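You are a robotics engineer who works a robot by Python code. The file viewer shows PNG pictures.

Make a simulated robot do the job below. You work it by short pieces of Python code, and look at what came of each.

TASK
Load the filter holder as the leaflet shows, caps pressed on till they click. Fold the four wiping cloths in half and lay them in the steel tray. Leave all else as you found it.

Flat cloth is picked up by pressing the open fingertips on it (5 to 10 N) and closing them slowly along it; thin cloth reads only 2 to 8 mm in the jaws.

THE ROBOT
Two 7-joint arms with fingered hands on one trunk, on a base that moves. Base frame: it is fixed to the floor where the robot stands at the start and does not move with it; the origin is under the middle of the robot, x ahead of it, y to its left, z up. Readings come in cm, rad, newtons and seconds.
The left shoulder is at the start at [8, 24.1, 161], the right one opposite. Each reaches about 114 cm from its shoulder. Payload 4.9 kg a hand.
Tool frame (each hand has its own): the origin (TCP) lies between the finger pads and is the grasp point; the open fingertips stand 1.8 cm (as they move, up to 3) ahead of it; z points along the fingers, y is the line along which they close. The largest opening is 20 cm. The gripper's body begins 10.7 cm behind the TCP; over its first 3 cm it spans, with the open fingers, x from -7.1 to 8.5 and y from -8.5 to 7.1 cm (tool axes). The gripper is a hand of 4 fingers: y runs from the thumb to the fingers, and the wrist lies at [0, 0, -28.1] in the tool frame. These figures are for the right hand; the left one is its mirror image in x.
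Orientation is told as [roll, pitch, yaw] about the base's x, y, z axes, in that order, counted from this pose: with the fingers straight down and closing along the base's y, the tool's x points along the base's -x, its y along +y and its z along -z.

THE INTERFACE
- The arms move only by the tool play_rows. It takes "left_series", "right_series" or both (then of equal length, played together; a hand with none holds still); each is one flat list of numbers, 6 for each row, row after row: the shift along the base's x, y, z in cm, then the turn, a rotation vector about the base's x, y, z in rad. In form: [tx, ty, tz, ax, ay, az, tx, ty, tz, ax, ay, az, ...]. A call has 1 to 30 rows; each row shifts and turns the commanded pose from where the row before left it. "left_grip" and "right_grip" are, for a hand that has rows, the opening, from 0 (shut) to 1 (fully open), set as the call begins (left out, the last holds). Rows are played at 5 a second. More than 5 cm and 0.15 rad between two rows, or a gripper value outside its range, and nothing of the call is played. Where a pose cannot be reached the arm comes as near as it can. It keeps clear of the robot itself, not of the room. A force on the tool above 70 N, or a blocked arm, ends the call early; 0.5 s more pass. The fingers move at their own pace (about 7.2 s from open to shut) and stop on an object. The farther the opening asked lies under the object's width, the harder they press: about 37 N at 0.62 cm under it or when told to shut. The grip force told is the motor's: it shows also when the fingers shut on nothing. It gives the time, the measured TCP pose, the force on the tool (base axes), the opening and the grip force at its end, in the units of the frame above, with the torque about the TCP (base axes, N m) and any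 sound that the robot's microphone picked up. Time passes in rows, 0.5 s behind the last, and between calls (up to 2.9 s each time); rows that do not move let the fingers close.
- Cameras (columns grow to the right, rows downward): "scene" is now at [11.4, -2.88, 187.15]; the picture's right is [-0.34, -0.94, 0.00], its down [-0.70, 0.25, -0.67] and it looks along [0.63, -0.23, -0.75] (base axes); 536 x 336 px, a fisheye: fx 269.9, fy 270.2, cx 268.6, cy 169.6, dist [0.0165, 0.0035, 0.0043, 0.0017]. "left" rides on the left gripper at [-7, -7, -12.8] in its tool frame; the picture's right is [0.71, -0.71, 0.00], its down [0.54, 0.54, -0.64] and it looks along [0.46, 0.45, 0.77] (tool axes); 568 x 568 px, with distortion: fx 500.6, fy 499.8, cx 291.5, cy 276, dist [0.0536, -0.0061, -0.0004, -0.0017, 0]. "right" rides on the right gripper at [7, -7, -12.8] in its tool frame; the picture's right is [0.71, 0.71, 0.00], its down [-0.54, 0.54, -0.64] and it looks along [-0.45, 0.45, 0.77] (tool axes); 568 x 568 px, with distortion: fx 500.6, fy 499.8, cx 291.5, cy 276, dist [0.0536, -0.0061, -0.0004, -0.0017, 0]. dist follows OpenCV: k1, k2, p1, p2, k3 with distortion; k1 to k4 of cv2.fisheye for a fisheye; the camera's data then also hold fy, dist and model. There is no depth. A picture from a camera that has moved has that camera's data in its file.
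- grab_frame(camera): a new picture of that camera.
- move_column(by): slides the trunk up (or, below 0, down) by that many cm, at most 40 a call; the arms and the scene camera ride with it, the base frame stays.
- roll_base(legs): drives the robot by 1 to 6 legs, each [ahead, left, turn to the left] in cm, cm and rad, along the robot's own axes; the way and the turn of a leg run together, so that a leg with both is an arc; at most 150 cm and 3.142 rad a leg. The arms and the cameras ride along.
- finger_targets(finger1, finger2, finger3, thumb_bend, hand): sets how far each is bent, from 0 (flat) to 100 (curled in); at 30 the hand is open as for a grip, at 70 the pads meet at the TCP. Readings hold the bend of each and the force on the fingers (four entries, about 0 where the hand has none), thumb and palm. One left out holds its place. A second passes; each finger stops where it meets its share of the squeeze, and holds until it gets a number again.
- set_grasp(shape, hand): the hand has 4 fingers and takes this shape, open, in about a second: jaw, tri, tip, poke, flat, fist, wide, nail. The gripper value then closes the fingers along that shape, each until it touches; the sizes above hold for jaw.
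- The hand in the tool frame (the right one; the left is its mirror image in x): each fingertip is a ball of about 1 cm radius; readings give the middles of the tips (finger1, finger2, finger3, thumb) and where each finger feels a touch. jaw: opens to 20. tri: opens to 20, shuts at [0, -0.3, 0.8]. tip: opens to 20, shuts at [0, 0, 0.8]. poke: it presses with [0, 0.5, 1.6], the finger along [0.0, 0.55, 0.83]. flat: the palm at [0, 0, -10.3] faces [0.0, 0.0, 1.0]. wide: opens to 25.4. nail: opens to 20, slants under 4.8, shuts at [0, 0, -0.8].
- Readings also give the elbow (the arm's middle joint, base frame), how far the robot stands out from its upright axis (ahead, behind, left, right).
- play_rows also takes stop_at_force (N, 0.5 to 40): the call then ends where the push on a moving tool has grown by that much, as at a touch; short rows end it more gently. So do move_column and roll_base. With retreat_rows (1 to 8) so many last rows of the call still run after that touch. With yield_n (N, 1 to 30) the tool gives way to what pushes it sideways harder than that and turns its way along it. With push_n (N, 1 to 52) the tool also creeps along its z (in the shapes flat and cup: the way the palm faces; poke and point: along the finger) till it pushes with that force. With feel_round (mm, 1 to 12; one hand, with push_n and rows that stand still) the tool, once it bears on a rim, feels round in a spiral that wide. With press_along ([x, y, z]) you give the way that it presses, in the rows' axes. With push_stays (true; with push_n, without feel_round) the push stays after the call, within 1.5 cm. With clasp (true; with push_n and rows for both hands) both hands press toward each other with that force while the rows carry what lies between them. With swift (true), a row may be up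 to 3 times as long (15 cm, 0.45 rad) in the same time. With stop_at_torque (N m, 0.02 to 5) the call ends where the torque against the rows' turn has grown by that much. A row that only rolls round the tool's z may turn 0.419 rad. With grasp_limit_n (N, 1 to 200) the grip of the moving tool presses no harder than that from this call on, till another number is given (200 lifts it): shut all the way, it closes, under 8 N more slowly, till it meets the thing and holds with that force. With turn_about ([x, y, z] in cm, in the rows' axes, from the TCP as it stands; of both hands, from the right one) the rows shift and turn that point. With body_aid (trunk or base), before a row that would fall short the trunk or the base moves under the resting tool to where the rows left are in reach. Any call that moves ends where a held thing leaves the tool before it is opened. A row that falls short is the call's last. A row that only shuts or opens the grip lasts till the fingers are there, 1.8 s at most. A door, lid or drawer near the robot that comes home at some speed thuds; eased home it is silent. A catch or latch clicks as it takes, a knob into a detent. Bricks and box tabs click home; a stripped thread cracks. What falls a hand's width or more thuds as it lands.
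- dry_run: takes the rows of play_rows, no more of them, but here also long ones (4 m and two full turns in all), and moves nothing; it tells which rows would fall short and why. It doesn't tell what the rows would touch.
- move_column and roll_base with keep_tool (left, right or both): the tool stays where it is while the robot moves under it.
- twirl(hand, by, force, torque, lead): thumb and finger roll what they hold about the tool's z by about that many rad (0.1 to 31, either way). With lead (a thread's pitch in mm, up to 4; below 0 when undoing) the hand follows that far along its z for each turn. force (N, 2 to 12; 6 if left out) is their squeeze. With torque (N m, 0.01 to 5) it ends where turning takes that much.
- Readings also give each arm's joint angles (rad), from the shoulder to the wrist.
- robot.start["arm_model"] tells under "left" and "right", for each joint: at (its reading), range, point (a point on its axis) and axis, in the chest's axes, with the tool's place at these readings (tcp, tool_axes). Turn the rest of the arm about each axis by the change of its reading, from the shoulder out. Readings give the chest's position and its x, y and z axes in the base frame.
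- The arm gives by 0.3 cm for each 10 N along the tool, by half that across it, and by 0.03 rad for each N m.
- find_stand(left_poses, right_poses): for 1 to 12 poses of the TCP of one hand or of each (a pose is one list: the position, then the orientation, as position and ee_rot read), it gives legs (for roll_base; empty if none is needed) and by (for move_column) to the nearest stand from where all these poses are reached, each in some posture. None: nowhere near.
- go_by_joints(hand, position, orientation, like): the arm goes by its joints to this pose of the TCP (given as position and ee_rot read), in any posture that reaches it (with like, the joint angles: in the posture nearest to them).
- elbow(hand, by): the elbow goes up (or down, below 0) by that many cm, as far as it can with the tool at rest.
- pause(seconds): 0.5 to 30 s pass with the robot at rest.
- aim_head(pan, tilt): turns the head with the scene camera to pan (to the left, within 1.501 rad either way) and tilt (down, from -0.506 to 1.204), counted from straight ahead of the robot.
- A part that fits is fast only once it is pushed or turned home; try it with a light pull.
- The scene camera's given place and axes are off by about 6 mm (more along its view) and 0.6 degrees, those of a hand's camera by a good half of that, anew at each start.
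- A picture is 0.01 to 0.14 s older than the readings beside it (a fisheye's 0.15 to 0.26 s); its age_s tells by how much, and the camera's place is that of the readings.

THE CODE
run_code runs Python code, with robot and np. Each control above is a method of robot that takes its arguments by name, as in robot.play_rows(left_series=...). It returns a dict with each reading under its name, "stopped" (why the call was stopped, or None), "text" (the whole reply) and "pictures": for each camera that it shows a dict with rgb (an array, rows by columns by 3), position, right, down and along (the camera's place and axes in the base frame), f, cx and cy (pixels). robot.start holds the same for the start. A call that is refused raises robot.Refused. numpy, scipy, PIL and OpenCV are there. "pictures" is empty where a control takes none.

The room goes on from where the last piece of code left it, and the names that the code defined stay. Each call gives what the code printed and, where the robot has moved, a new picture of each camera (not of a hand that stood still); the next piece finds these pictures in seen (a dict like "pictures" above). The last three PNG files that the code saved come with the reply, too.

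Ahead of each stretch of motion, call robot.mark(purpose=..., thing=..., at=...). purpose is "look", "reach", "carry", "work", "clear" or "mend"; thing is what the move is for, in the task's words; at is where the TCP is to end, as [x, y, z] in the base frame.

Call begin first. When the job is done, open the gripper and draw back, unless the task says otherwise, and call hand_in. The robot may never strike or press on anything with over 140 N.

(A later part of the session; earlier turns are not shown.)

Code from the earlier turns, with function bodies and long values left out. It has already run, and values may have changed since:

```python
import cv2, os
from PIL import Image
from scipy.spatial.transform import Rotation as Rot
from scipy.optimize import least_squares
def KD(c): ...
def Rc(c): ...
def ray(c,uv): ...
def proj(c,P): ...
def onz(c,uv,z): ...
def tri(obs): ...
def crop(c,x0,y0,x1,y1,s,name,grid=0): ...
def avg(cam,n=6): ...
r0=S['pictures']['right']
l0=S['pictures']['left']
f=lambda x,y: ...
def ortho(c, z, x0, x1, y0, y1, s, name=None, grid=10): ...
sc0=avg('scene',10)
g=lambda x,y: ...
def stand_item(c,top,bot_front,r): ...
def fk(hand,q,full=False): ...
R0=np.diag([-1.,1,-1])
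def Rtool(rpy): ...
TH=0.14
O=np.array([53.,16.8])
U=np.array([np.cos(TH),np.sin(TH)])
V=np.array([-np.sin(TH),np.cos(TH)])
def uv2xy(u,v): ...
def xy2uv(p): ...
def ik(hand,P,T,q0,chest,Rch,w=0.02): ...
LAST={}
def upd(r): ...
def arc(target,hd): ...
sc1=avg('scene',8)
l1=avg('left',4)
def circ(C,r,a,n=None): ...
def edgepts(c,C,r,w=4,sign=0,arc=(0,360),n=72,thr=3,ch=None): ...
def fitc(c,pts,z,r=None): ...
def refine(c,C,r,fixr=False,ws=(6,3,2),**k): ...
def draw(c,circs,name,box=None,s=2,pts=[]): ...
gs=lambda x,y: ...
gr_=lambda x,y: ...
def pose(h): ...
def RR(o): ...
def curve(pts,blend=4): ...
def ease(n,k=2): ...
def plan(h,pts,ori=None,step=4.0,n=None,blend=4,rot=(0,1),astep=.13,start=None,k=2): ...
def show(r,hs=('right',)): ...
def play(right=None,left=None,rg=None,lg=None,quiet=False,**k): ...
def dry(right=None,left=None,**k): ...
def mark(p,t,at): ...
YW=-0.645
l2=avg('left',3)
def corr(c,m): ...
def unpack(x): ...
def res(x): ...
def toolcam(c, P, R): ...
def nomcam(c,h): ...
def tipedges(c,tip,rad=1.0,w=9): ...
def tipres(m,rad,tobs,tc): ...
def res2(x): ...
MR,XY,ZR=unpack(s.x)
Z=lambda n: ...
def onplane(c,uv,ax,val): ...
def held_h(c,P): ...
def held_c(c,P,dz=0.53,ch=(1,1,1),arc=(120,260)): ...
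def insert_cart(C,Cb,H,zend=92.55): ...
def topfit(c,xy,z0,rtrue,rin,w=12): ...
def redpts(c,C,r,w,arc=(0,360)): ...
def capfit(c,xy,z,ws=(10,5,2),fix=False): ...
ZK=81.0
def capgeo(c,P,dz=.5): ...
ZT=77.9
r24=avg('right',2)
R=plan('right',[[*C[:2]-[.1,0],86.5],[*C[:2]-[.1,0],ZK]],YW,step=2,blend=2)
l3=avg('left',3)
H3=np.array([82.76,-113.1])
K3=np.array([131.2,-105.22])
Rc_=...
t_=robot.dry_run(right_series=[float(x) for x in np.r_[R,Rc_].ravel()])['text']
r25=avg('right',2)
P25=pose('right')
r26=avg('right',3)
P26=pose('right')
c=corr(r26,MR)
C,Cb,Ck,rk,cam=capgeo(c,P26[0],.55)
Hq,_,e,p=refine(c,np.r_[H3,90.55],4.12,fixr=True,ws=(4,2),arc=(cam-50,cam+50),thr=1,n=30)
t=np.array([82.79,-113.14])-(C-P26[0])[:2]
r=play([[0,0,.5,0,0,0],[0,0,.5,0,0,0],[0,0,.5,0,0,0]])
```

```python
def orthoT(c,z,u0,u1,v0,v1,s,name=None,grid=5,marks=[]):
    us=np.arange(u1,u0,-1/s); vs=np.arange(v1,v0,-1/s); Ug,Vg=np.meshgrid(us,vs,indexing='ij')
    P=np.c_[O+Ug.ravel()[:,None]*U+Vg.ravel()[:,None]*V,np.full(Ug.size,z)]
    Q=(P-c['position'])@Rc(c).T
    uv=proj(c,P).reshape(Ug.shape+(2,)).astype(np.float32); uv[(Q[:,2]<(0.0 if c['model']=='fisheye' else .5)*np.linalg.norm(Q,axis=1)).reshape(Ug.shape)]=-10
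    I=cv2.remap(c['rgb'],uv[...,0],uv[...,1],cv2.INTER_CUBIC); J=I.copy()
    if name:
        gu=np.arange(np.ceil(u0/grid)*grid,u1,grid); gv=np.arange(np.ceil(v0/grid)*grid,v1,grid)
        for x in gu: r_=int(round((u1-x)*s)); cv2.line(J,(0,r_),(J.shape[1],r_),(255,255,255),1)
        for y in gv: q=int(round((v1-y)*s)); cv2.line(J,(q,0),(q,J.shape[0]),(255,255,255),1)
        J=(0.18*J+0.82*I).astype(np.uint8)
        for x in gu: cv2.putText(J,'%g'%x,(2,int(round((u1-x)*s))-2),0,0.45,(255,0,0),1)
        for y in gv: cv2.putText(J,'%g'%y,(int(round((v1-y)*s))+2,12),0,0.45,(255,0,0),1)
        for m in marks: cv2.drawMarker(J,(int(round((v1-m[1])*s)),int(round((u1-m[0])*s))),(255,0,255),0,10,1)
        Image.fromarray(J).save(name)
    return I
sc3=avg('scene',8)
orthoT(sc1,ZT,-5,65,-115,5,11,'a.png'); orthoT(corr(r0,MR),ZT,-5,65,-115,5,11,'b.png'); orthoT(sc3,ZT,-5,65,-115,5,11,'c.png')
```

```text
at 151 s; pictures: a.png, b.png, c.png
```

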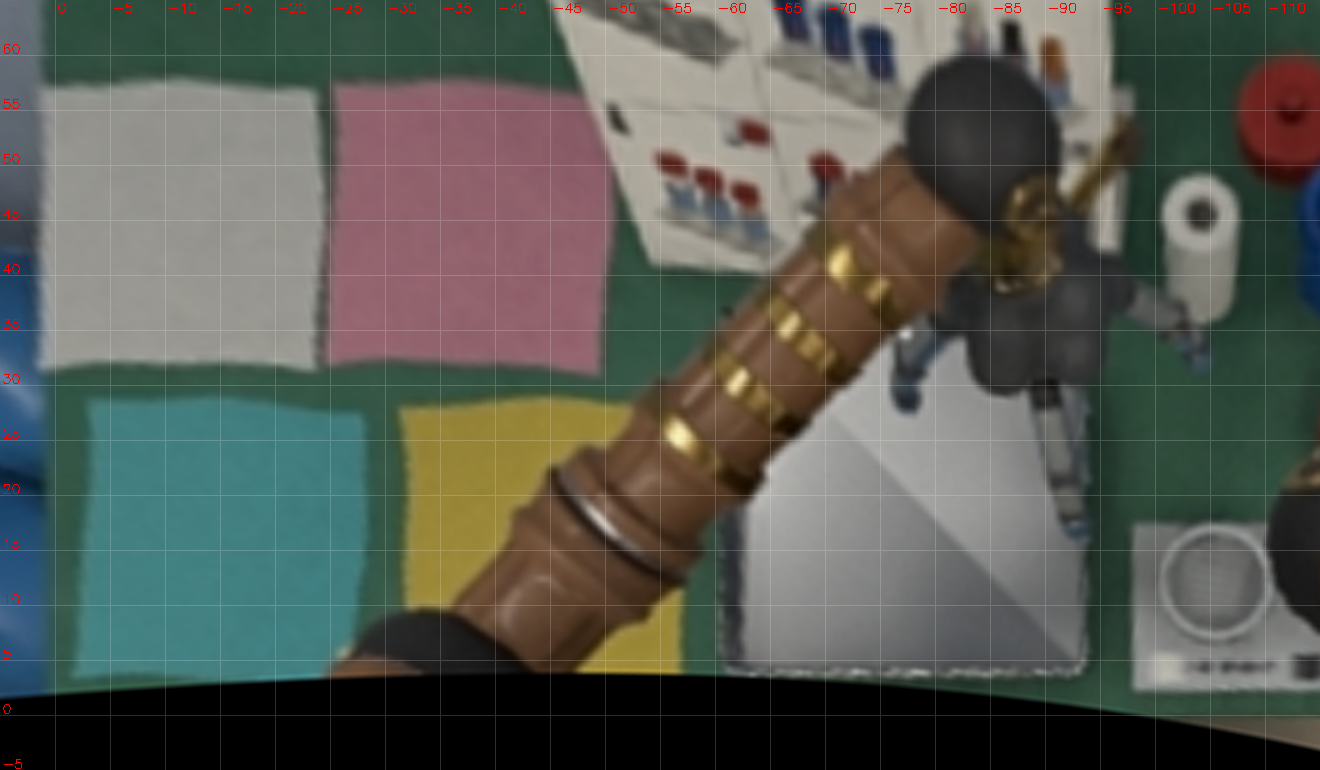

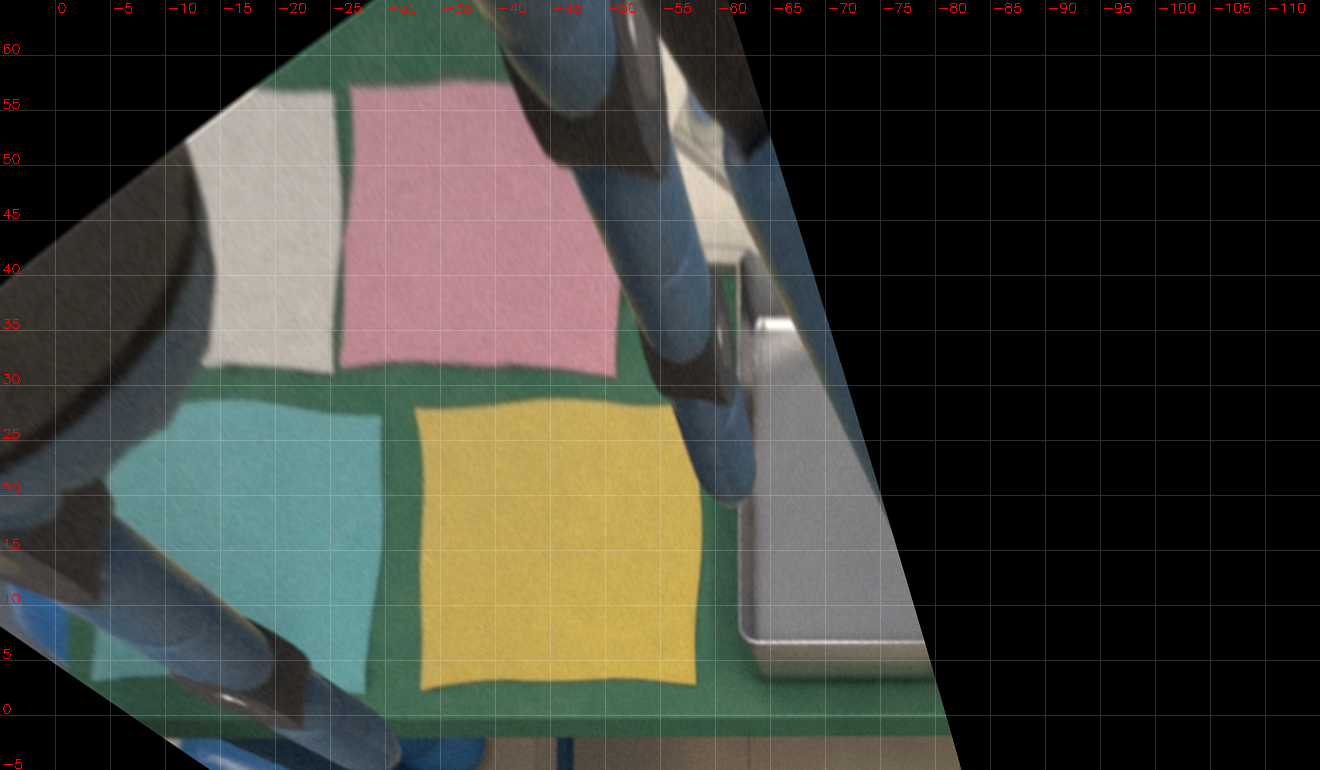

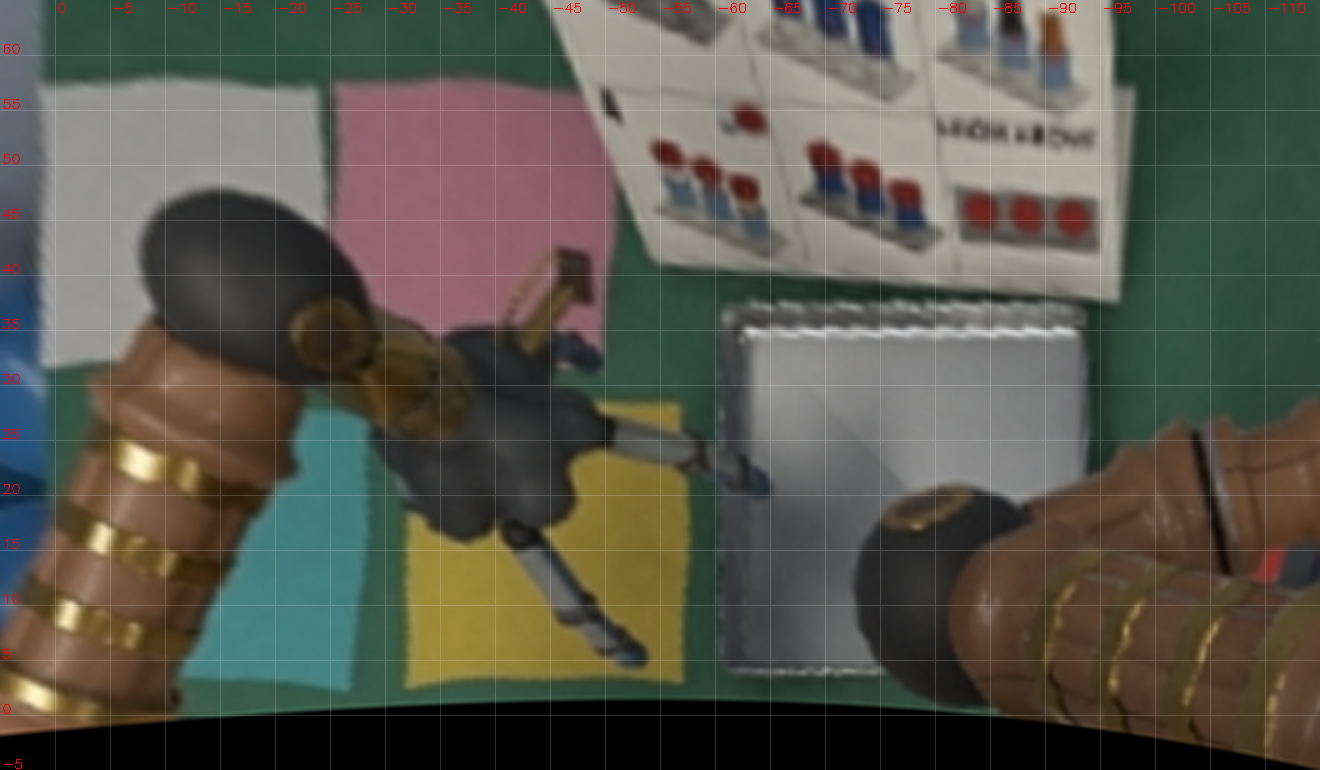

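```python
def W3(u,v,z): return np.r_[uv2xy(u,v),z]
Ux=np.r_[U,0];Vx=np.r_[V,0]
YR=TH-np.pi/4; YL=TH-3*np.pi/4
def ori(h,lean=0,pitch=0):
    # lean>0: wrist leans to the right (-v); pitch>0: wrist leans away from the robot (+u)
    return Rot.from_rotvec(Vx*pitch)*Rot.from_rotvec(Ux*lean)*Rot.from_euler('z',YR if h=='right' else YL)
print(ori('right',.1).apply([0,0,1])@Vx, ori('right',0,.1).apply([0,0,1])@Ux)
print('tray near-left rim',tri([(corr(r0,MR),(172,303)),(l2,(386,102)),(l3,(420,190)),(l1,(165,428))]))
for z in (80.5,81,81.5):
    print(z,[xy2uv(onz(c_,p_,z)) for c_,p_ in [(corr(r0,MR),(172,303)),(l2,(386,102)),(l3,(420,190)),(l1,(165,428)),(l1,(451,286))]])
def segd(a,b,c,d):
    s=np.linspace(0,1,12)[:,None]; P=a+s*(b-a); Q=c+s*(d-c); return np.linalg.norm(P[:,None]-Q[None],axis=2).min()
keyp={'teal':(15.5,-3.3,-24,79.5,0),'tealUp':(15.5,-6,-27,96,0),'white':(44.3,0,-21,79.5,0),'pink':(44.3,-25,-45,79.5,0),'near0':(7,-69,-90,94,0),'near1':(20,-69,-90,81,.3),'far0':(32,-69,-90,94,0),'far1':(20,-69,-90,81,-.3)}
for (u,v,h,dz) in [(-26,-44,.14,-14),(-26,-48,.14,-14),(-26,-44,.14,-19)]:
    b=uv2xy(u,v); Rch=Rot.from_euler('z',h).as_matrix(); ch=np.r_[b,161+dz]; print('stand',u,v,h,dz)
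    for k,(uu,vl,vr,z,pt) in keyp.items():
        ql,el,El=ik('left',W3(uu,vl,z),ori('left',.1,pt).as_matrix()@R0,np.array([.6,.7,-1.7,1.7,.7,-1.5,0]),ch,Rch)
        qr,er,Er=ik('right',W3(uu,vr,z),ori('right',.1,pt).as_matrix()@R0,np.array([.6,.7,-1.7,1.7,.7,-1.5,0]),ch,Rch)
        pl=fk('left',ql,True)[2]; pr=fk('right',qr,True)[2]
        print('  %-7s'%k,ql,round(el,1),qr,round(er,1),'gap',round(min(segd(pl[i],pl[j],pr[m],pr[n]) for i,j in((1,3),(3,5)) for m,n in((1,3),(3,5))),1),'elbows',xy2uv(El),round(El[2]),xy2uv(Er),round(Er[2]))
```

```text
-0.09983341664682814 0.09983341664682814
tray near-left rim (array([ 65.03, -46.06,  82.09]), [4.3, 1.7, 1.5, 4.2])
80.5 [array([  4.92, -63.07]), array([  2.63, -63.8 ]), array([  2.21, -63.8 ]), array([  1.41, -62.31]), array([  1.93, -94.73])]
81 [array([  4.44, -63.22]), array([  2.84, -63.84]), array([  2.53, -63.86]), array([  1.89, -62.94]), array([  2.41, -94.82])]
81.5 [array([  3.97, -63.37]), array([  3.05, -63.88]), array([  2.85, -63.91]), array([  2.38, -63.57]), array([  2.89, -94.91])]
stand -26 -44 0.14 -14
  teal    [ 1.53  1.09 -2.27  1.99  0.73 -1.3   0.01] 0.0 [ 0.13  0.56 -1.51  1.58  0.58 -1.51  0.6 ] 0.0 gap 20.7 elbows [-13.76  18.31] 124 [  5.81 -67.11] 109
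  tealUp  [ 1.57  1.12 -2.01  2.31  0.88 -1.66  0.05] 0.0 [ 0.19  0.67 -1.43  1.92  0.72 -1.83  0.72] 0.0 gap 21.0 elbows [-14.71  19.55] 126 [  9.98 -69.28] 112
  white   [ 0.94  0.91 -1.57  1.17  0.85 -1.36 -0.45] 0.0 [-0.52  1.05 -1.16  0.19  1.16 -1.08 -0.11] 0.0 gap 21.0 elbows [5.67 6.18] 120 [ 14.12 -45.09] 126
  pink    [ 0.6   0.85 -1.53  1.25  0.79 -1.45 -0.07] 0.0 [ 0.33  0.83 -1.41  1.14  0.91 -1.32  0.01] 0.0 gap 20.0 elbows [11.65 -4.33] 118 [ 14.51 -74.9 ] 117
  near0   [-0.23  0.76 -1.37  1.7   0.79 -1.9   0.97] 0.0 [ 1.85  1.4  -2.18  2.28  1.11 -1.2  -0.24] 0.0 gap 21.0 elbows [ 11.28 -31.07] 115 [ -27.15 -110.92] 137
  near1   [-0.33  0.87 -1.32  0.95  1.12 -1.55  0.44] 0.0 [ 1.46  0.9  -1.85  1.6   1.06 -1.63 -0.48] 0.0 gap 21.0 elbows [ 13.35 -34.84] 119 [ -10.84 -101.71] 118
  far0    [-0.23  1.03 -1.32  1.15  0.95 -1.65  0.53] 0.0 [ 1.4   0.92 -1.58  1.75  1.03 -1.64 -0.46] 0.0 gap 21.0 elbows [ 18.33 -32.75] 125 [  -8.31 -102.47] 120
  far1    [-0.23  0.73 -1.47  1.37  0.44 -1.6   0.83] 0.0 [ 1.76  1.13 -2.25  1.94  0.8  -0.87 -0.28] 0.0 gap 21.0 elbows [  9.94 -30.86] 114 [ -22.66 -107.34] 126
stand -26 -48 0.14 -14
  teal    [ 1.58  1.11 -2.26  1.95  0.76 -1.27 -0.08] 0.0 [-0.02  0.62 -1.46  1.48  0.63 -1.47  0.66] 0.0 gap 20.7 elbows [-15.66  15.07] 125 [  7.89 -67.44] 111
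  tealUp  [ 1.64  1.15 -2.    2.27  0.91 -1.62 -0.05] 0.0 [ 0.07  0.72 -1.39  1.83  0.76 -1.79  0.76] 0.0 gap 21.0 elbows [-17.34  16.35] 127 [ 11.81 -69.93] 114
  white   [ 0.97  0.92 -1.56  1.12  0.87 -1.34 -0.52] 0.0 [-0.58  1.04 -0.9   0.19  0.9  -1.07 -0.08] 1.7 gap 22.4 elbows [5.25 3.12] 120 [ 13.22 -47.63] 127
  pink    [ 0.67  0.85 -1.55  1.26  0.79 -1.45 -0.12] 0.0 [ 0.23  0.85 -1.39  1.08  0.92 -1.3   0.05] 0.0 gap 20.0 elbows [10.46 -6.11] 118 [ 15.59 -75.8 ] 118
  near0   [-0.12  0.7  -1.4   1.8   0.74 -1.96  0.93] 0.0 [ 1.85  1.31 -2.18  2.34  1.03 -1.29 -0.16] 0.0 gap 21.0 elbows [ 10.08 -31.36] 113 [ -26.86 -113.94] 133
  near1   [-0.19  0.82 -1.35  1.1   1.07 -1.59  0.45] 0.0 [ 1.44  0.89 -1.88  1.65  1.06 -1.63 -0.4 ] 0.0 gap 21.0 elbows [ 13.58 -34.24] 117 [ -10.04 -105.1 ] 118
  far0    [-0.13  0.98 -1.33  1.27  0.92 -1.69  0.53] 0.0 [ 1.37  0.91 -1.6   1.8   1.01 -1.65 -0.38] 0.0 gap 21.0 elbows [ 18.54 -32.59] 123 [  -7.36 -105.71] 120
  far1    [-0.1   0.67 -1.51  1.48  0.37 -1.64  0.79] 0.0 [ 1.72  1.12 -2.29  1.99  0.72 -0.9  -0.16] 0.0 gap 21.0 elbows [  8.88 -30.66] 112 [ -21.13 -111.13] 125
stand -26 -44 0.14 -19
  teal    [ 1.56  1.12 -2.21  2.09  0.77 -1.39  0.01] 0.0 [ 0.14  0.59 -1.49  1.68  0.61 -1.61  0.64] 0.0 gap 20.7 elbows [-14.75  19.23] 120 [  7.13 -67.39] 105
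  tealUp  [ 1.58  1.1  -1.89  2.37  0.96 -1.78  0.04] 0.0 [ 0.15  0.74 -1.38  1.98  0.81 -1.89  0.78] 0.0 gap 21.0 elbows [-14.72  19.41] 121 [ 12.44 -68.61] 110
  white   [ 0.98  0.94 -1.56  1.29  0.87 -1.46 -0.42] 0.0 [-0.29  1.03 -1.27  0.64  1.08 -1.23  0.12] 0.0 gap 21.0 elbows [5.16 7.98] 116 [ 17.72 -52.99] 120
  pink    [ 0.63  0.88 -1.52  1.36  0.81 -1.55 -0.04] 0.0 [ 0.37  0.86 -1.4   1.25  0.91 -1.42  0.06] 0.0 gap 20.0 elbows [11.91 -2.69] 114 [ 14.98 -76.56] 113
  near0   [-0.25  0.82 -1.33  1.76  0.87 -1.97  1.02] 0.0 [ 1.85  1.48 -2.11  2.35  1.2  -1.21 -0.22] 0.0 gap 21.0 elbows [ 12.94 -31.88] 112 [ -27.2  -111.65] 136
  near1   [-0.27  0.9  -1.31  1.09  1.13 -1.63  0.5 ] 0.0 [ 1.49  0.93 -1.8   1.7   1.1  -1.72 -0.44] 0.0 gap 21.0 elbows [ 14.76 -33.28] 115 [ -11.41 -102.84] 115
  far0    [-0.22  1.07 -1.29  1.22  0.99 -1.73  0.56] 0.0 [ 1.39  0.95 -1.5   1.81  1.07 -1.73 -0.43] 0.0 gap 21.0 elbows [ 19.49 -32.26] 122 [  -7.78 -103.12] 116
  far1    [-0.21  0.76 -1.45  1.47  0.46 -1.7   0.83] 0.0 [ 1.8   1.15 -2.18  2.04  0.84 -0.97 -0.3 ] 0.0 gap 21.0 elbows [ 11.19 -30.4 ] 110 [ -24.35 -107.65] 122
at 151 s; pictures: none, as the robot has not moved
```

```python
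mark('clear','third red cap',[82.7,-113.3,100.5])
r=play(Z(1),rg=11.8,quiet=True)
p=pose('right')[0]
r=play(plan('right',[[*p[:2],100.5]],YW,step=3))
rdone=avg('right',3)
leg=arc(uv2xy(-25.5,-42),TH); print(leg)
mark('reach','wiping cloths',W3(7,-76,100.5))
r=upd(robot.roll_base(legs=[leg])); show(r,('right','left')); print(r['robot x, y, heading'],xy2uv(r['robot x, y, heading']),xy2uv(r['left_position']),xy2uv(r['right_position']))
```

```text
t 153.9 stopped: None
  right pos [  82.71 -113.33  100.01] rot [0.0, 0.0, -0.644] F [0.3, -0.9, 0.1] T [0.21, 0.11, 0.08] open 11.73 grip 0.1 ff [0.0, 0.0, 0.0, 0.0, 0.0, 0.0] q [-1.04  1.05  2.08  2.57 -0.88 -1.76 -2.23] elbow [68.7, -74.9, 123.0]
  > right hand out of reach, approached as far as the arm can: row 4 (row 4: joint 4 at its end (1 is at the shoulder); short by 0.7 cm and 0.0 rad)
  > right joints allow a turn about the tool's z of: [5.934, -1.047]
[4.989775733035545, 61.64998518944037, -0.14899999999999997]
t 158.4 stopped: None
  right pos [ 70.62 -58.56 100.01] rot [-0.002, -0.002, -0.798] F [0.7, 0.3, -0.3] T [-0.11, 0.21, -0.03] open 11.73 grip 0.1 ff [0.0, 0.0, 0.0, 0.0, 0.0, 0.0] q [-1.04  1.05  2.08  2.57 -0.88 -1.76 -2.23] elbow [62.5, -18.4, 123.1]
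  left pos [72.74 13.19 95.96] rot [0.0, 0.002, 0.138] F [-0.8, 0.0, 1.0] T [0.09, -0.34, 0.04] open 19.98 grip 0.0 ff [0.0, 0.0, 0.1, 0.1, 0.1, 0.0] q [ 1.59  1.   -1.91  2.25  0.92 -1.7   2.29] elbow [36.2, 32.7, 121.6]
[33.44, -29.19, 0.138] [-25.79 -42.81] [19.04 -6.33] [  6.93 -77.08]
at 158 s; pictures: scene, right, left
```

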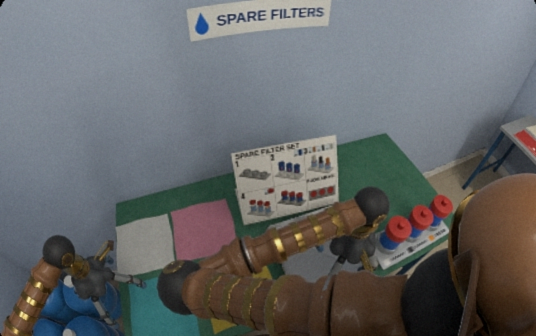

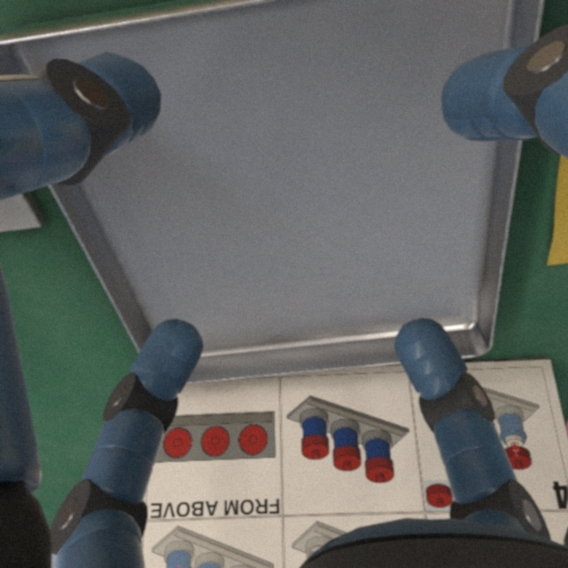

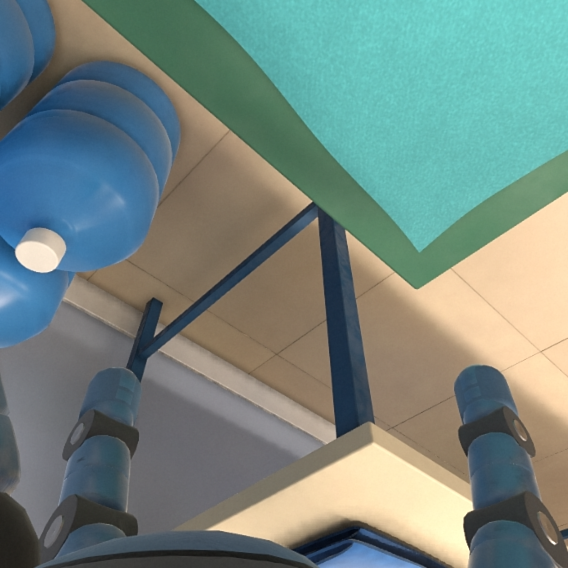

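```python
sc4=avg('scene',8); r27=avg('right',4); l4=avg('left',4)
for a in [(327,758),(209,795),(220,930),(345,890)]:
    P,e=tri([(sc0,f(*a)),(l4,(40,250))]); print('bottle cap',P,e,xy2uv(P))
orthoT(corr(r27,MR),82.0,-2,45,-103,-52,16,'a.png')
orthoT(corr(r27,MR),78.2,-2,45,-103,-52,16,'b.png')
def corner(c,uv,w=6):
    gI=cv2.cvtColor(c['rgb'],cv2.COLOR_RGB2GRAY); q=np.array([[uv]],np.float32)
    return cv2.cornerSubPix(gI,q,(w,w),(-1,-1),(3,40,.01))[0,0].astype(float)
ZL=78.05
pts={'yNR':[(r0,(232,294)),(l2,(332,127)),(l3,(344,210))],'yNL':[(r0,(413,386)),(l2,(150,258)),(l3,(116,353))],'tNR':[(r0,(446,403)),(l2,(121,282)),(l3,(83,378))],'tNL':[(r0,(563,472)),(l0,(99,116)),(l4,(420,251))],'yFR':[(r27,(548,264))]}
for k,v in pts.items(): print(k,[xy2uv(onz(corr(c_,MR) if c_ is r0 or c_ is r27 else c_,corner(c_,p_,4),ZL)) for c_,p_ in v])
crop(sc4,370,180,465,275,10,'c.png')
```

```text
bottle cap [74.87 47.66 76.24] [15.3, 95.5] [25.96 27.51]
bottle cap [72.57 64.27 70.99] [30.8, 156.6] [26.   44.27]
bottle cap [64.96 94.08 33.27] [18.2, 63.8] [22.62 74.86]
bottle cap [67.4  65.99 48.61] [2.3, 9.7] [21.13 46.7 ]
yNR [array([  2.72, -58.28]), array([  2.57, -58.41]), array([  2.41, -58.4 ])]
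yNL [array([  2.15, -33.41]), array([  1.87, -33.21]), array([  1.72, -33.14])]
tNR [array([  1.85, -28.32]), array([  1.44, -28.17]), array([  1.28, -28.03])]
tNL [array([ 3.  , -3.66]), array([ 2.79, -3.3 ]), array([ 2.59, -3.58])]
yFR [array([ 27.95, -58.07])]
at 158 s; pictures: a.png, b.png, c.png
```

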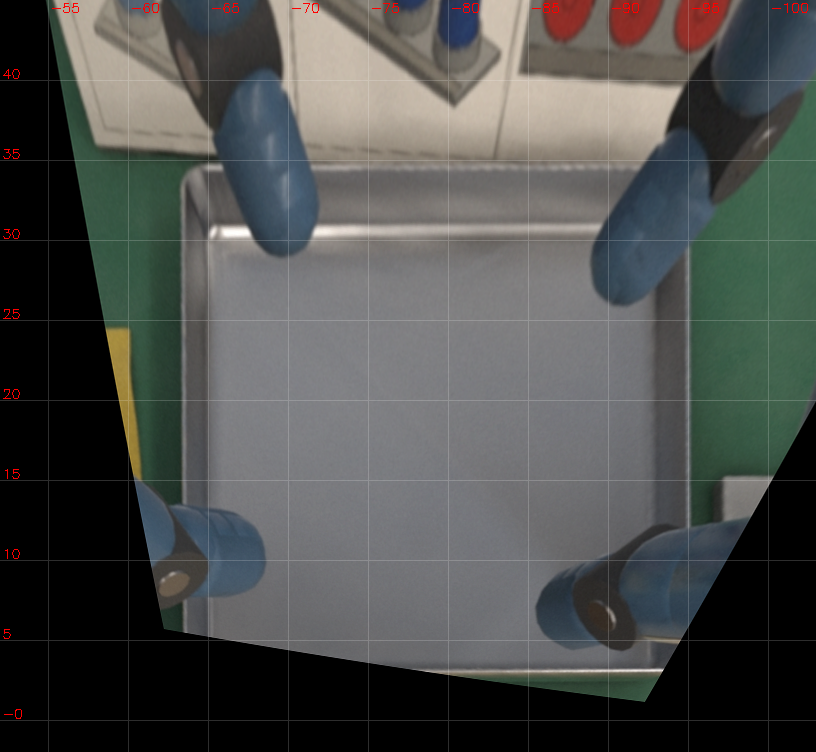

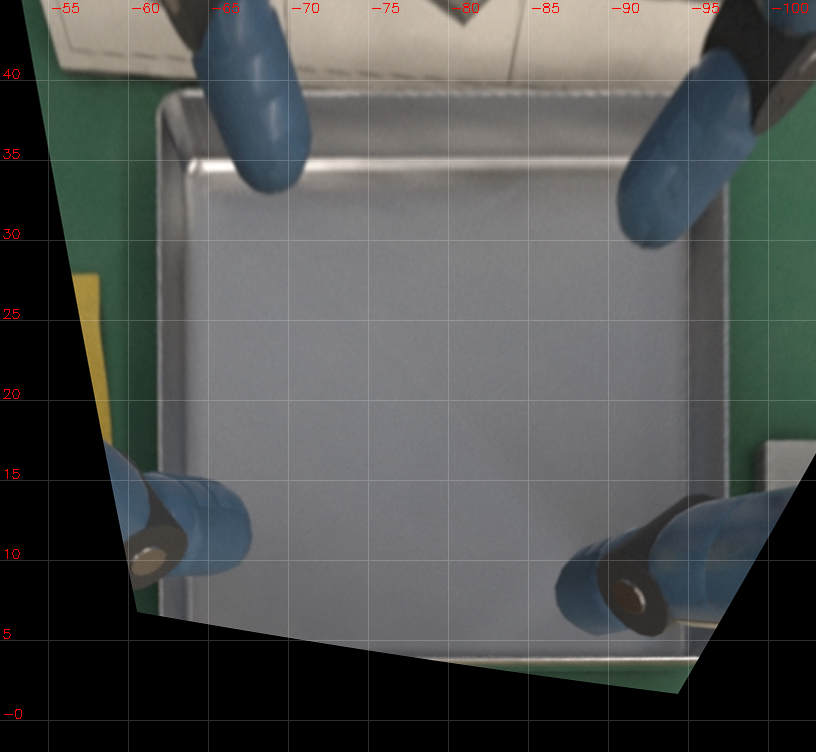

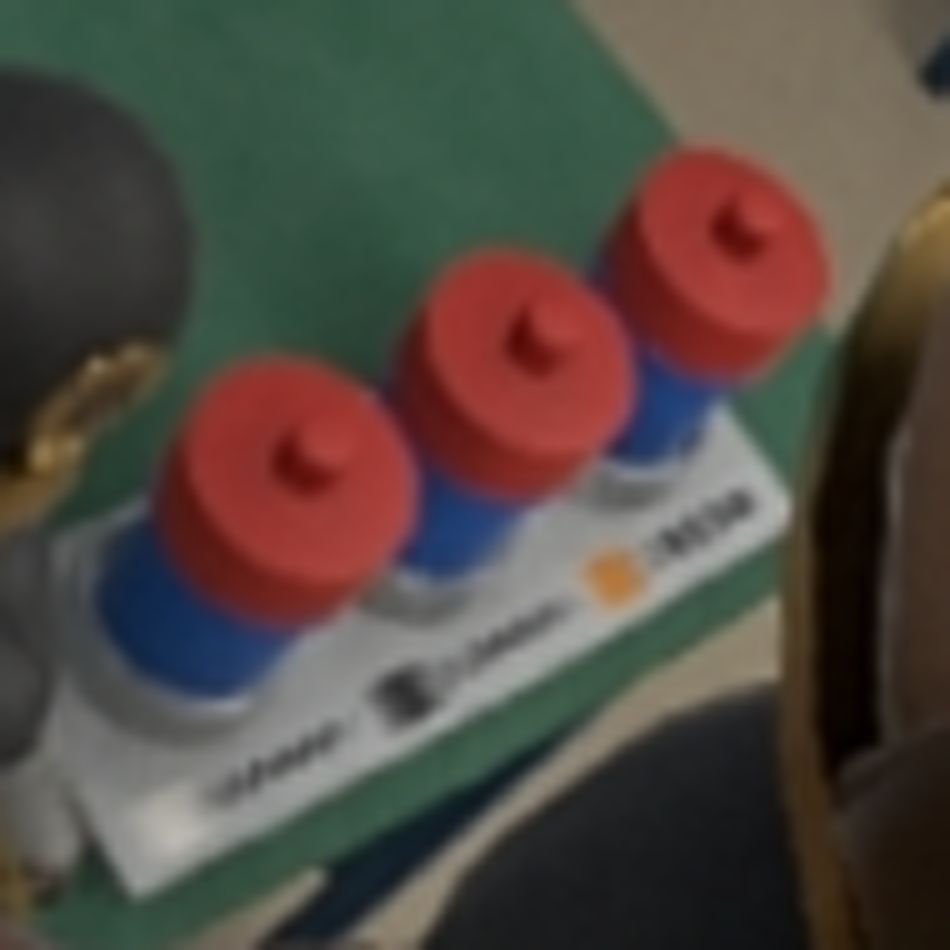

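```python
cr0=corr(r0,MR)
known={'yNR':(232,294),'yNL':(413,386),'yFL':(289,477),'pNR':(165,444),'pNL':(307,501),'tFR':(308,482),'tNR':(446,403),'tNL':(563,472),'pFL':(217,555)}
KP={k:onz(cr0,corner(r0,p_,3),ZL) for k,p_ in known.items()}; KP['yFR']=onz(corr(r27,MR),corner(r27,(548,264),4),ZL)
print({k:xy2uv(v).round(1).tolist() for k,v in KP.items()})
so=[(sc0,g(360,365),[108.8,-94.7,89.45]),(sc0,g(630,302),[109.32,-116.62,89.45]),(sc0,g(717,440),[96.21,-113.38,89.45]),(sc0,g(407,232),[118.3,-104,90.45]),(sc0,g(453,102),[129.95,-116.37,90.45]),(sc0,g(220,418),[105.75,-82.27,90.45]),
 (sc1,gs(939,347),[108.8,-94.7,89.45]),(sc1,gs(1060,215),[118.3,-104,90.45]),(sc1,gs(1202,80),[129.95,-116.37,90.45]),(sc1,gs(759,381),[105.75,-82.27,90.45]),(sc1,gs(853,806),[78.88,-87.37,82])]
for k,a in dict(yNR=(912,682),yNL=(770,752),yFL=(702,625),pNR=(788,572),pNL=(652,622),tFR=(684,637),yFR=(835,568),pFL=(608,515)).items(): so.append((sc0,f(*a),KP[k]))
s=least_squares(lambda m:np.r_[np.concatenate([(proj(corr(c_,m),np.array(P_,float))-p_)/.4 for c_,p_,P_ in so]),m[:3]/.6,m[3:]/.6],np.zeros(6),loss='soft_l1'); MS=s.x; print('scene mount',MS,np.median(abs(s.fun))*.4)
lo=[(c_,corner(c_,p_,4),KP[k]) for k,v in pts.items() for c_,p_ in v if c_ is not r0 and c_ is not r27]
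tcl=nomcam(l4,'left'); cl_=dict(tcl); cl_['rgb']=l2['rgb']
tobsL=[(np.array(t_),tipedges(cl_,np.array(t_))) for t_ in ([11,0,.8],[0,11,.8])]
s=least_squares(lambda m:np.r_[np.concatenate([(onz(corr(c_,m),p_,ZL)-P_)[:2]/.12 for c_,p_,P_ in lo]),tipres(m,1.03,tobsL,tcl)/.25,m[:3]/.3,m[3:]/.35],np.zeros(6),loss='soft_l1'); ML=s.x; print('left mount',ML,s.fun[:2*len(lo)]*.12)
def cm(c,which): return corr(c,{'right':MR,'left':ML,'scene':MS}[which])
orthoT(cm(sc1,'scene'),ZL,-2,62,-64,4,14,'a.png',marks=[xy2uv(v) for v in KP.values()])
orthoT(cm(sc4,'scene'),ZL,-2,62,-64,4,14,'b.png',marks=[xy2uv(v) for v in KP.values()])
orthoT(cm(l4,'left'),ZL,-2,30,-30,4,20,'c.png',marks=[xy2uv(v) for v in KP.values()])
```

```text
{'yNR': [2.7, -58.3], 'yNL': [2.2, -33.4], 'yFL': [27.7, -32.9], 'pNR': [30.6, -51.0], 'pNL': [31.5, -26.2], 'tFR': [27.0, -29.8], 'tNR': [1.9, -28.3], 'tNL': [3.0, -3.7], 'pFL': [56.8, -27.0], 'yFR': [28.0, -58.1]}
scene mount [ 0.42 -0.51 -0.19  0.24 -0.31  0.35] 0.2493214164282307
left mount [-0.07 -0.16  0.18 -0.1   0.16 -0.29] [ 0.09 -0.1  -0.02 -0.1   0.1   0.05  0.01  0.03  0.01 -0.04 -0.1  -0.03 -0.1   0.14 -0.11  0.1 ]
at 158 s; pictures: a.png, b.png, c.png
```

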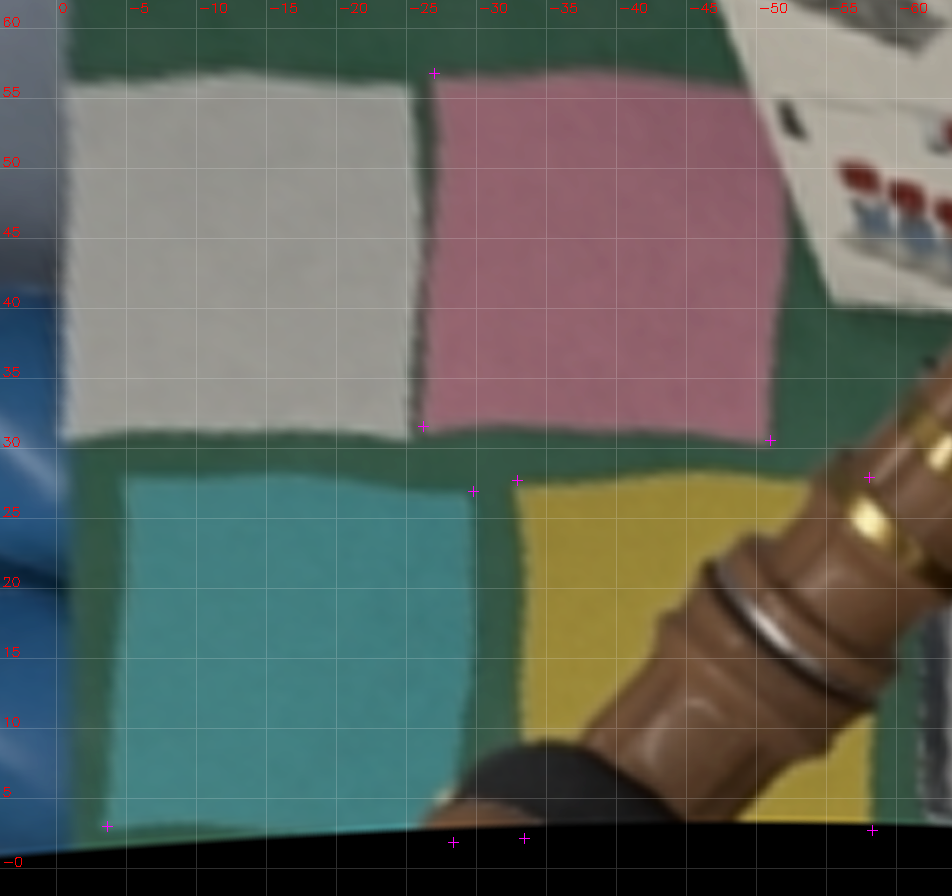

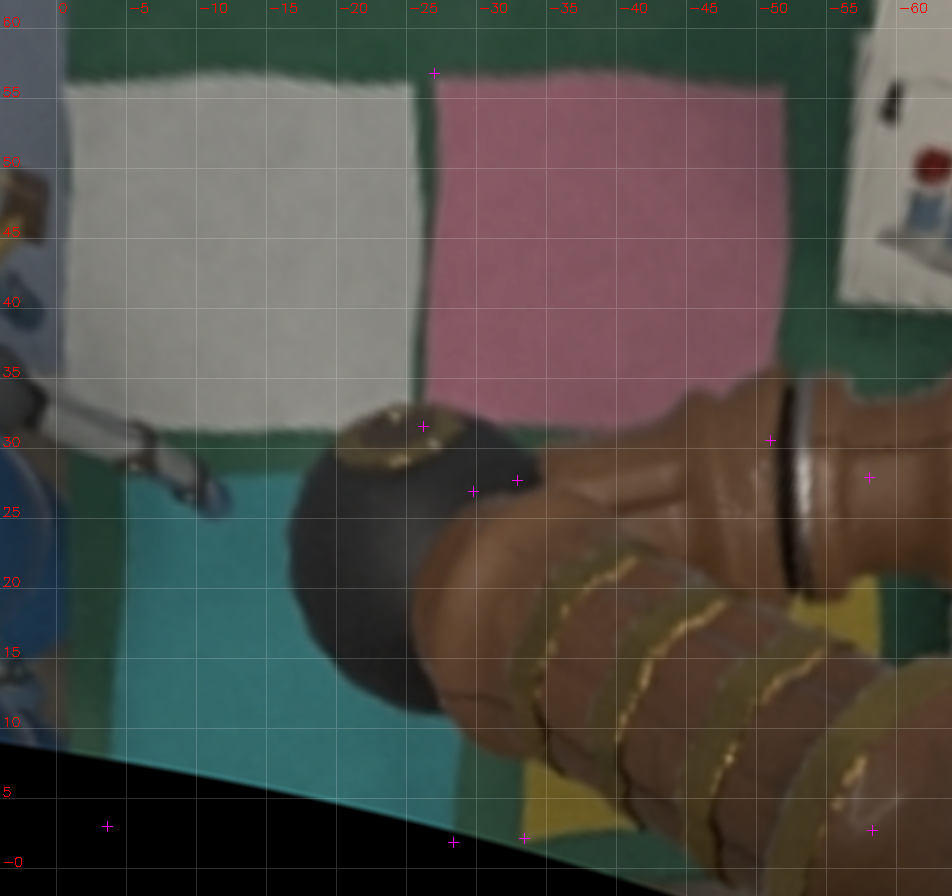

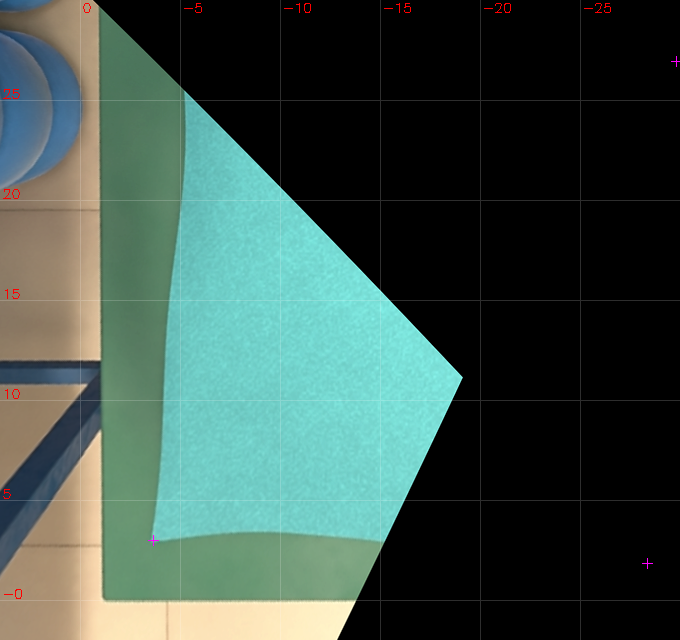

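```python
def chest(): return np.array(LAST['chest position']),np.array(LAST['chest axes']).T
ch,Rch=chest(); print(ch,Rch, Rch@fk('right',LAST['right_joint angles'])[0]+ch,LAST['right_position'])
TAU=0.10; A0=3.3; OPEN0=7.6
def ori(h,lean=0,pitch=0,yaw=0):
    return Rot.from_euler('z',yaw)*Rot.from_rotvec(Vx*pitch)*Rot.from_rotvec(Ux*lean)*Rot.from_euler('z',YR if h=='right' else YL)
CL={'teal':((15.65,-7.1),(14.55,-27.3)),'yellow':((15.2,-36.1),(15.4,-56.5)),'white':((43.5,-3.6),(43.5,-23.6)),'pink':((44.1,-29.4),(43.4,-48.7))}
def pinchpose(name,z):
    a,b=map(np.array,CL[name]); d=(a-b)/np.linalg.norm(a-b); yaw=-np.arctan2(d[0],d[1])
    return [(W3(*(p_+d*(A0-.08)),z),ori(h,TAU,0,yaw)) for h,p_ in(('left',a),('right',b))],yaw
(PL,RL),(PR,RRt)=pinchpose('teal',92)[0]
print(xy2uv(PL),xy2uv(PR),RL.as_euler('xyz'),RRt.as_euler('xyz'))
qn,e,El=ik('right',PR,RRt.as_matrix()@R0,np.array([.3,.7,-1.6,1.7,.7,-1.5,.6]),ch,Rch); print(qn,e)
q0=np.array(LAST['right_joint angles'])
for t_ in np.linspace(0,1,9):
    P_,T_,pts_=fk('right',q0+(qn-q0)*t_,True); P_=Rch@P_+ch; E_=Rch@pts_[3]+ch; print(round(t_,2),xy2uv(P_),P_[2].round(1),'z-axis',Rch@T_[:,2],'elbow',xy2uv(E_),E_[2].round())
Lr=plan('left',[PL],RL,astep=.145); print(len(Lr)); dry(left=Lr)
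```

```text
[ 33.88 -28.83 147.06] [[ 0.99 -0.14  0.  ]
 [ 0.14  0.99  0.  ]
 [-0.   -0.    1.  ]] [ 70.21 -58.55 100.18] [70.62, -58.56, 100.01]
[15.83 -3.88] [ 14.73 -24.08] [-0.07  0.07 -2.27] [ 0.07  0.07 -0.7 ]
[ 0.18  0.7  -1.54  1.86  0.72 -1.71  0.83] 7.203306432222453e-06
0.0 [  6.52 -77.01] 100.2 z-axis [ 0. -0. -1.] elbow [  4.31 -35.81] 123.0
0.12 [ 27.81 -82.69] 113.2 z-axis [ 0.48 -0.09 -0.87] elbow [  9.06 -39.97] 123.0
0.25 [ 42.48 -80.73] 131.8 z-axis [ 0.8  -0.06 -0.59] elbow [ 12.57 -44.17] 123.0
0.38 [ 49.97 -69.72] 148.0 z-axis [ 0.94  0.11 -0.33] elbow [ 14.89 -48.25] 123.0
0.5 [ 51.53 -52.35] 154.9 z-axis [ 0.91  0.35 -0.24] elbow [ 16.13 -52.18] 122.0
0.62 [ 48.48 -34.25] 149.6 z-axis [ 0.76  0.55 -0.35] elbow [ 16.37 -56.03] 120.0
0.75 [ 41.31 -21.46] 133.7 z-axis [ 0.54  0.59 -0.6 ] elbow [ 15.66 -59.89] 118.0
0.88 [ 29.95 -17.87] 112.4 z-axis [ 0.27  0.42 -0.86] elbow [ 13.99 -63.79] 116.0
1.0 [ 14.72 -24.09] 92.0 z-axis [-0.01  0.1  -1.  ] elbow [ 11.41 -67.71] 113.0
19
dry: every row is in reach
left fingertips at the last pose, as now bent (base frame): [[62.1, 6.9, 90.5], [77.6, 8.2, 90.5], [76.3, 23.7, 92.0], [60.8, 22.3, 92.0]]
at 158 s; pictures: scene
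```

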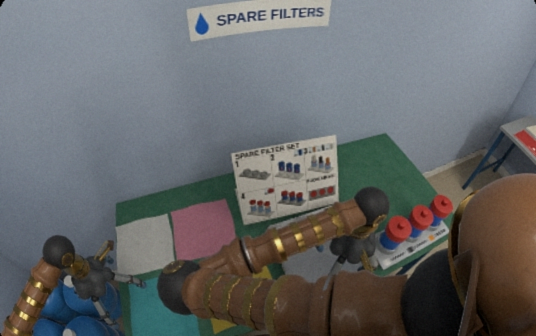

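```python
(PL,RL),(PR,RRt)=pinchpose('teal',93)[0]
Lr=plan('left',[PL],RL,astep=.145); n=len(Lr)
Rr=plan('right',[W3(15,-60,97)],RRt,n=n)
t_=robot.dry_run(left_series=[float(x) for x in Lr.ravel()],right_series=[float(x) for x in Rr.ravel()])['text']; print(t_)
assert 'every row is in reach' in t_
mark('reach','teal wiping cloth',W3(15.8,-3.9,80.3))
r=play(Rr,Lr,rg=OPEN0,lg=OPEN0)
```

```text
every row is in reach
left fingertips at the last pose, as now bent (base frame): [[62.1, 6.9, 91.5], [77.6, 8.2, 91.5], [76.3, 23.7, 93.0], [60.8, 22.3, 93.0]]
right fingertips at the last pose, as now bent (base frame): [[70.9, -36.1, 96.6], [80.6, -35.3, 96.6], [81.4, -44.9, 95.7], [71.8, -45.7, 95.7]]
t 162.6 stopped: None
  right pos [ 76.27 -40.59  96.9 ] rot [0.075, 0.068, -0.695] F [-0.1, -1.2, 0.7] T [-0.1, -0.04, 0.14] open 7.65 grip 0.0 ff [0.1, 0.1, 0.0, 0.0, 0.0, 0.1] q [-1.34  1.26  2.1   2.4  -0.93 -1.56 -1.91] elbow [52.3, -10.5, 131.6]
  left pos [69.21 15.14 93.12] rot [-0.066, 0.068, -2.272] F [-1.1, -0.5, 0.4] T [0.1, -0.22, -0.09] open 7.58 grip 0.0 ff [0.1, 0.0, 0.1, 0.0, 0.2, 0.0] q [ 1.34  1.5  -2.27  2.28  0.97 -1.2   0.28] elbow [45.5, 39.7, 141.4]
  > left joints allow a turn about the tool's z of: [3.491, -3.316]
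  > right joints allow a turn about the tool's z of: [5.411, -1.571]
at 163 s; pictures: scene, right, left
```

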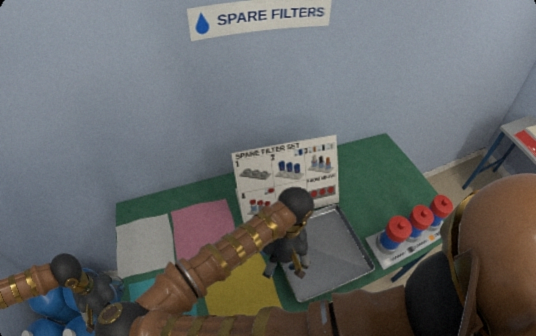

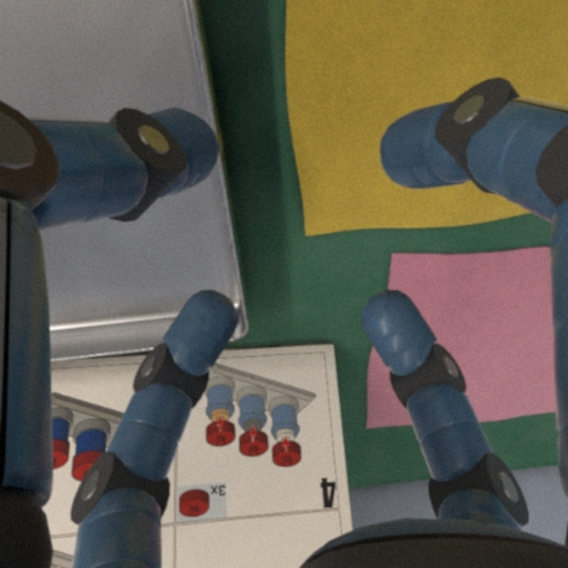

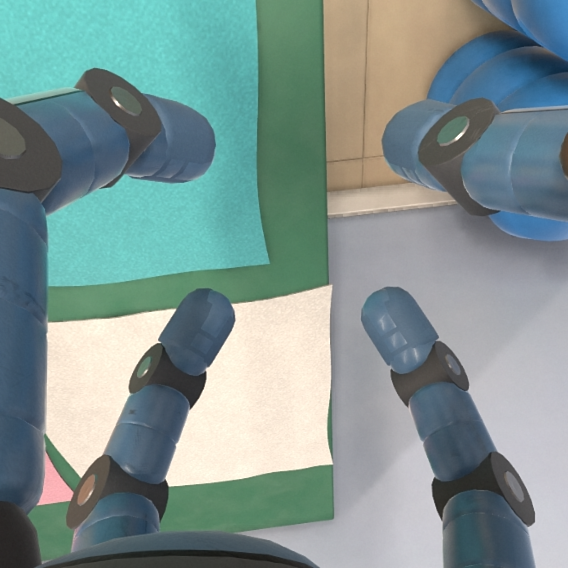

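```python
r28=avg('right',3); l5=avg('left',3)
mark('reach','teal wiping cloth',W3(14.7,-24.1,80.3))
try:
    r=upd(robot.go_by_joints(hand='right',position=[float(x) for x in PR],orientation=[float(x) for x in RRt.as_euler('xyz')],like=[0.25,0.75,-1.58,1.87,0.75,-1.7,0.78])); show(r,('right','left'))
except robot.Refused as ex: print('refused',ex)
```

```text
t 174.8 stopped: None
  right pos [70.95 -5.02 92.92] rot [0.068, 0.073, -0.696] F [0.7, -0.5, 0.9] T [0.07, 0.18, 0.06] open 7.65 grip 0.1 ff [0.0, 0.0, 0.0, 0.0, 0.0, 0.0] q [ 0.17  0.69 -1.51  1.89  0.72 -1.75  0.83] elbow [73.6, -48.7, 112.8]
  left pos [69.18 15.18 93.08] rot [-0.066, 0.066, -2.271] F [-1.0, -1.4, 0.5] T [0.35, -0.29, -0.06] open 7.58 grip 0.0 ff [0.0, 0.0, 0.0, 0.0, 0.0, 0.0] q [ 1.34  1.5  -2.27  2.28  0.96 -1.2   0.28] elbow [45.4, 39.7, 141.4]
at 175 s; pictures: scene, right
```

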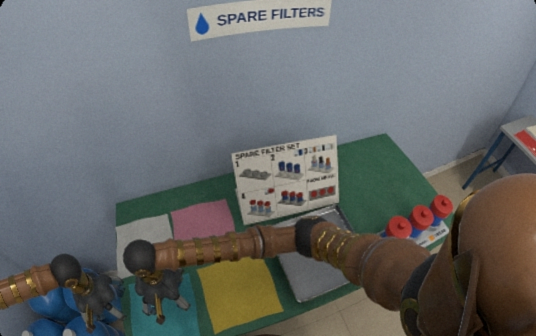

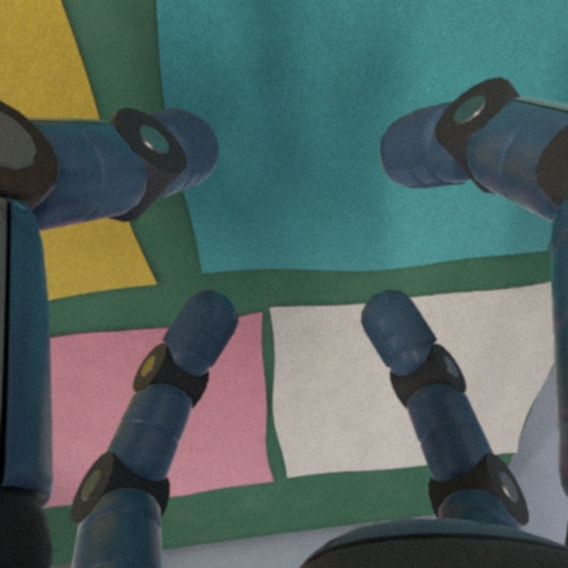

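```python
r29=avg('right',3); sc5=avg('scene',5)
mk=[p_ for v in CL.values() for p_ in v]+[xy2uv(v) for v in KP.values()]
orthoT(cm(r29,'right'),ZL,5,62,-55,4,14,'a.png',marks=mk); orthoT(cm(l5,'left'),ZL,5,62,-35,4,14,'b.png',marks=mk); orthoT(cm(r28,'right'),ZL,5,62,-70,-30,14,'c.png',marks=mk)
def longrows(h,seq):
    p,Rn=pose(h); out=[]
    for P_,R_ in seq: out.append(np.r_[P_-p,(R_*Rn.inv()).as_rotvec()]); p,Rn=P_,R_
    return np.array(out)
def pair(u,vc,z,half=10.1,lean=0,pitch=0): return [(W3(u,vc+half,z),ori('left',lean,pitch)),(W3(u,vc-half,z),ori('right',lean,pitch))]
seq=[pinchpose('teal',80.3)[0],pair(15,-16.4,96),pair(30,-79.3,96),pair(31,-79.3,91),pair(19.5,-79.3,81.5,pitch=-.3),pair(19,-79.3,90),pinchpose('yellow',88)[0],pinchpose('yellow',80.3)[0],pair(15,-46,96),pair(8,-79.3,96),pair(7,-79.3,91),pair(19,-79.3,81.5,pitch=.3),pair(19,-79.3,90),pinchpose('white',88)[0],pinchpose('white',80.3)[0]]
dry(longrows('right',[s_[1] for s_ in seq[:12]]),longrows('left',[s_[0] for s_ in seq[:12]]))
dry(longrows('right',[s_[1] for s_ in seq[13:]]),longrows('left',[s_[0] for s_ in seq[13:]]))
```

```text
dry: every row is in reach
left fingertips at the last pose, as now bent (base frame): [[78.5, -52.9, 81.7], [84.9, -52.0, 79.7], [83.9, -45.3, 79.8], [77.6, -46.2, 81.7]]
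right fingertips at the last pose, as now bent (base frame): [[80.4, -66.2, 81.8], [86.8, -65.3, 79.8], [87.6, -71.9, 79.8], [81.3, -72.9, 81.8]]
dry: every row is in reach
left fingertips at the last pose, as now bent (base frame): [[93.2, 18.8, 79.1], [100.0, 19.7, 79.1], [99.0, 26.3, 79.8], [92.3, 25.5, 79.9]]
right fingertips at the last pose, as now bent (base frame): [[95.2, 5.6, 79.9], [101.8, 6.6, 79.9], [102.7, 0.0, 79.3], [96.0, -1.0, 79.2]]
at 175 s; pictures: scene, a.png, b.png, c.png
```

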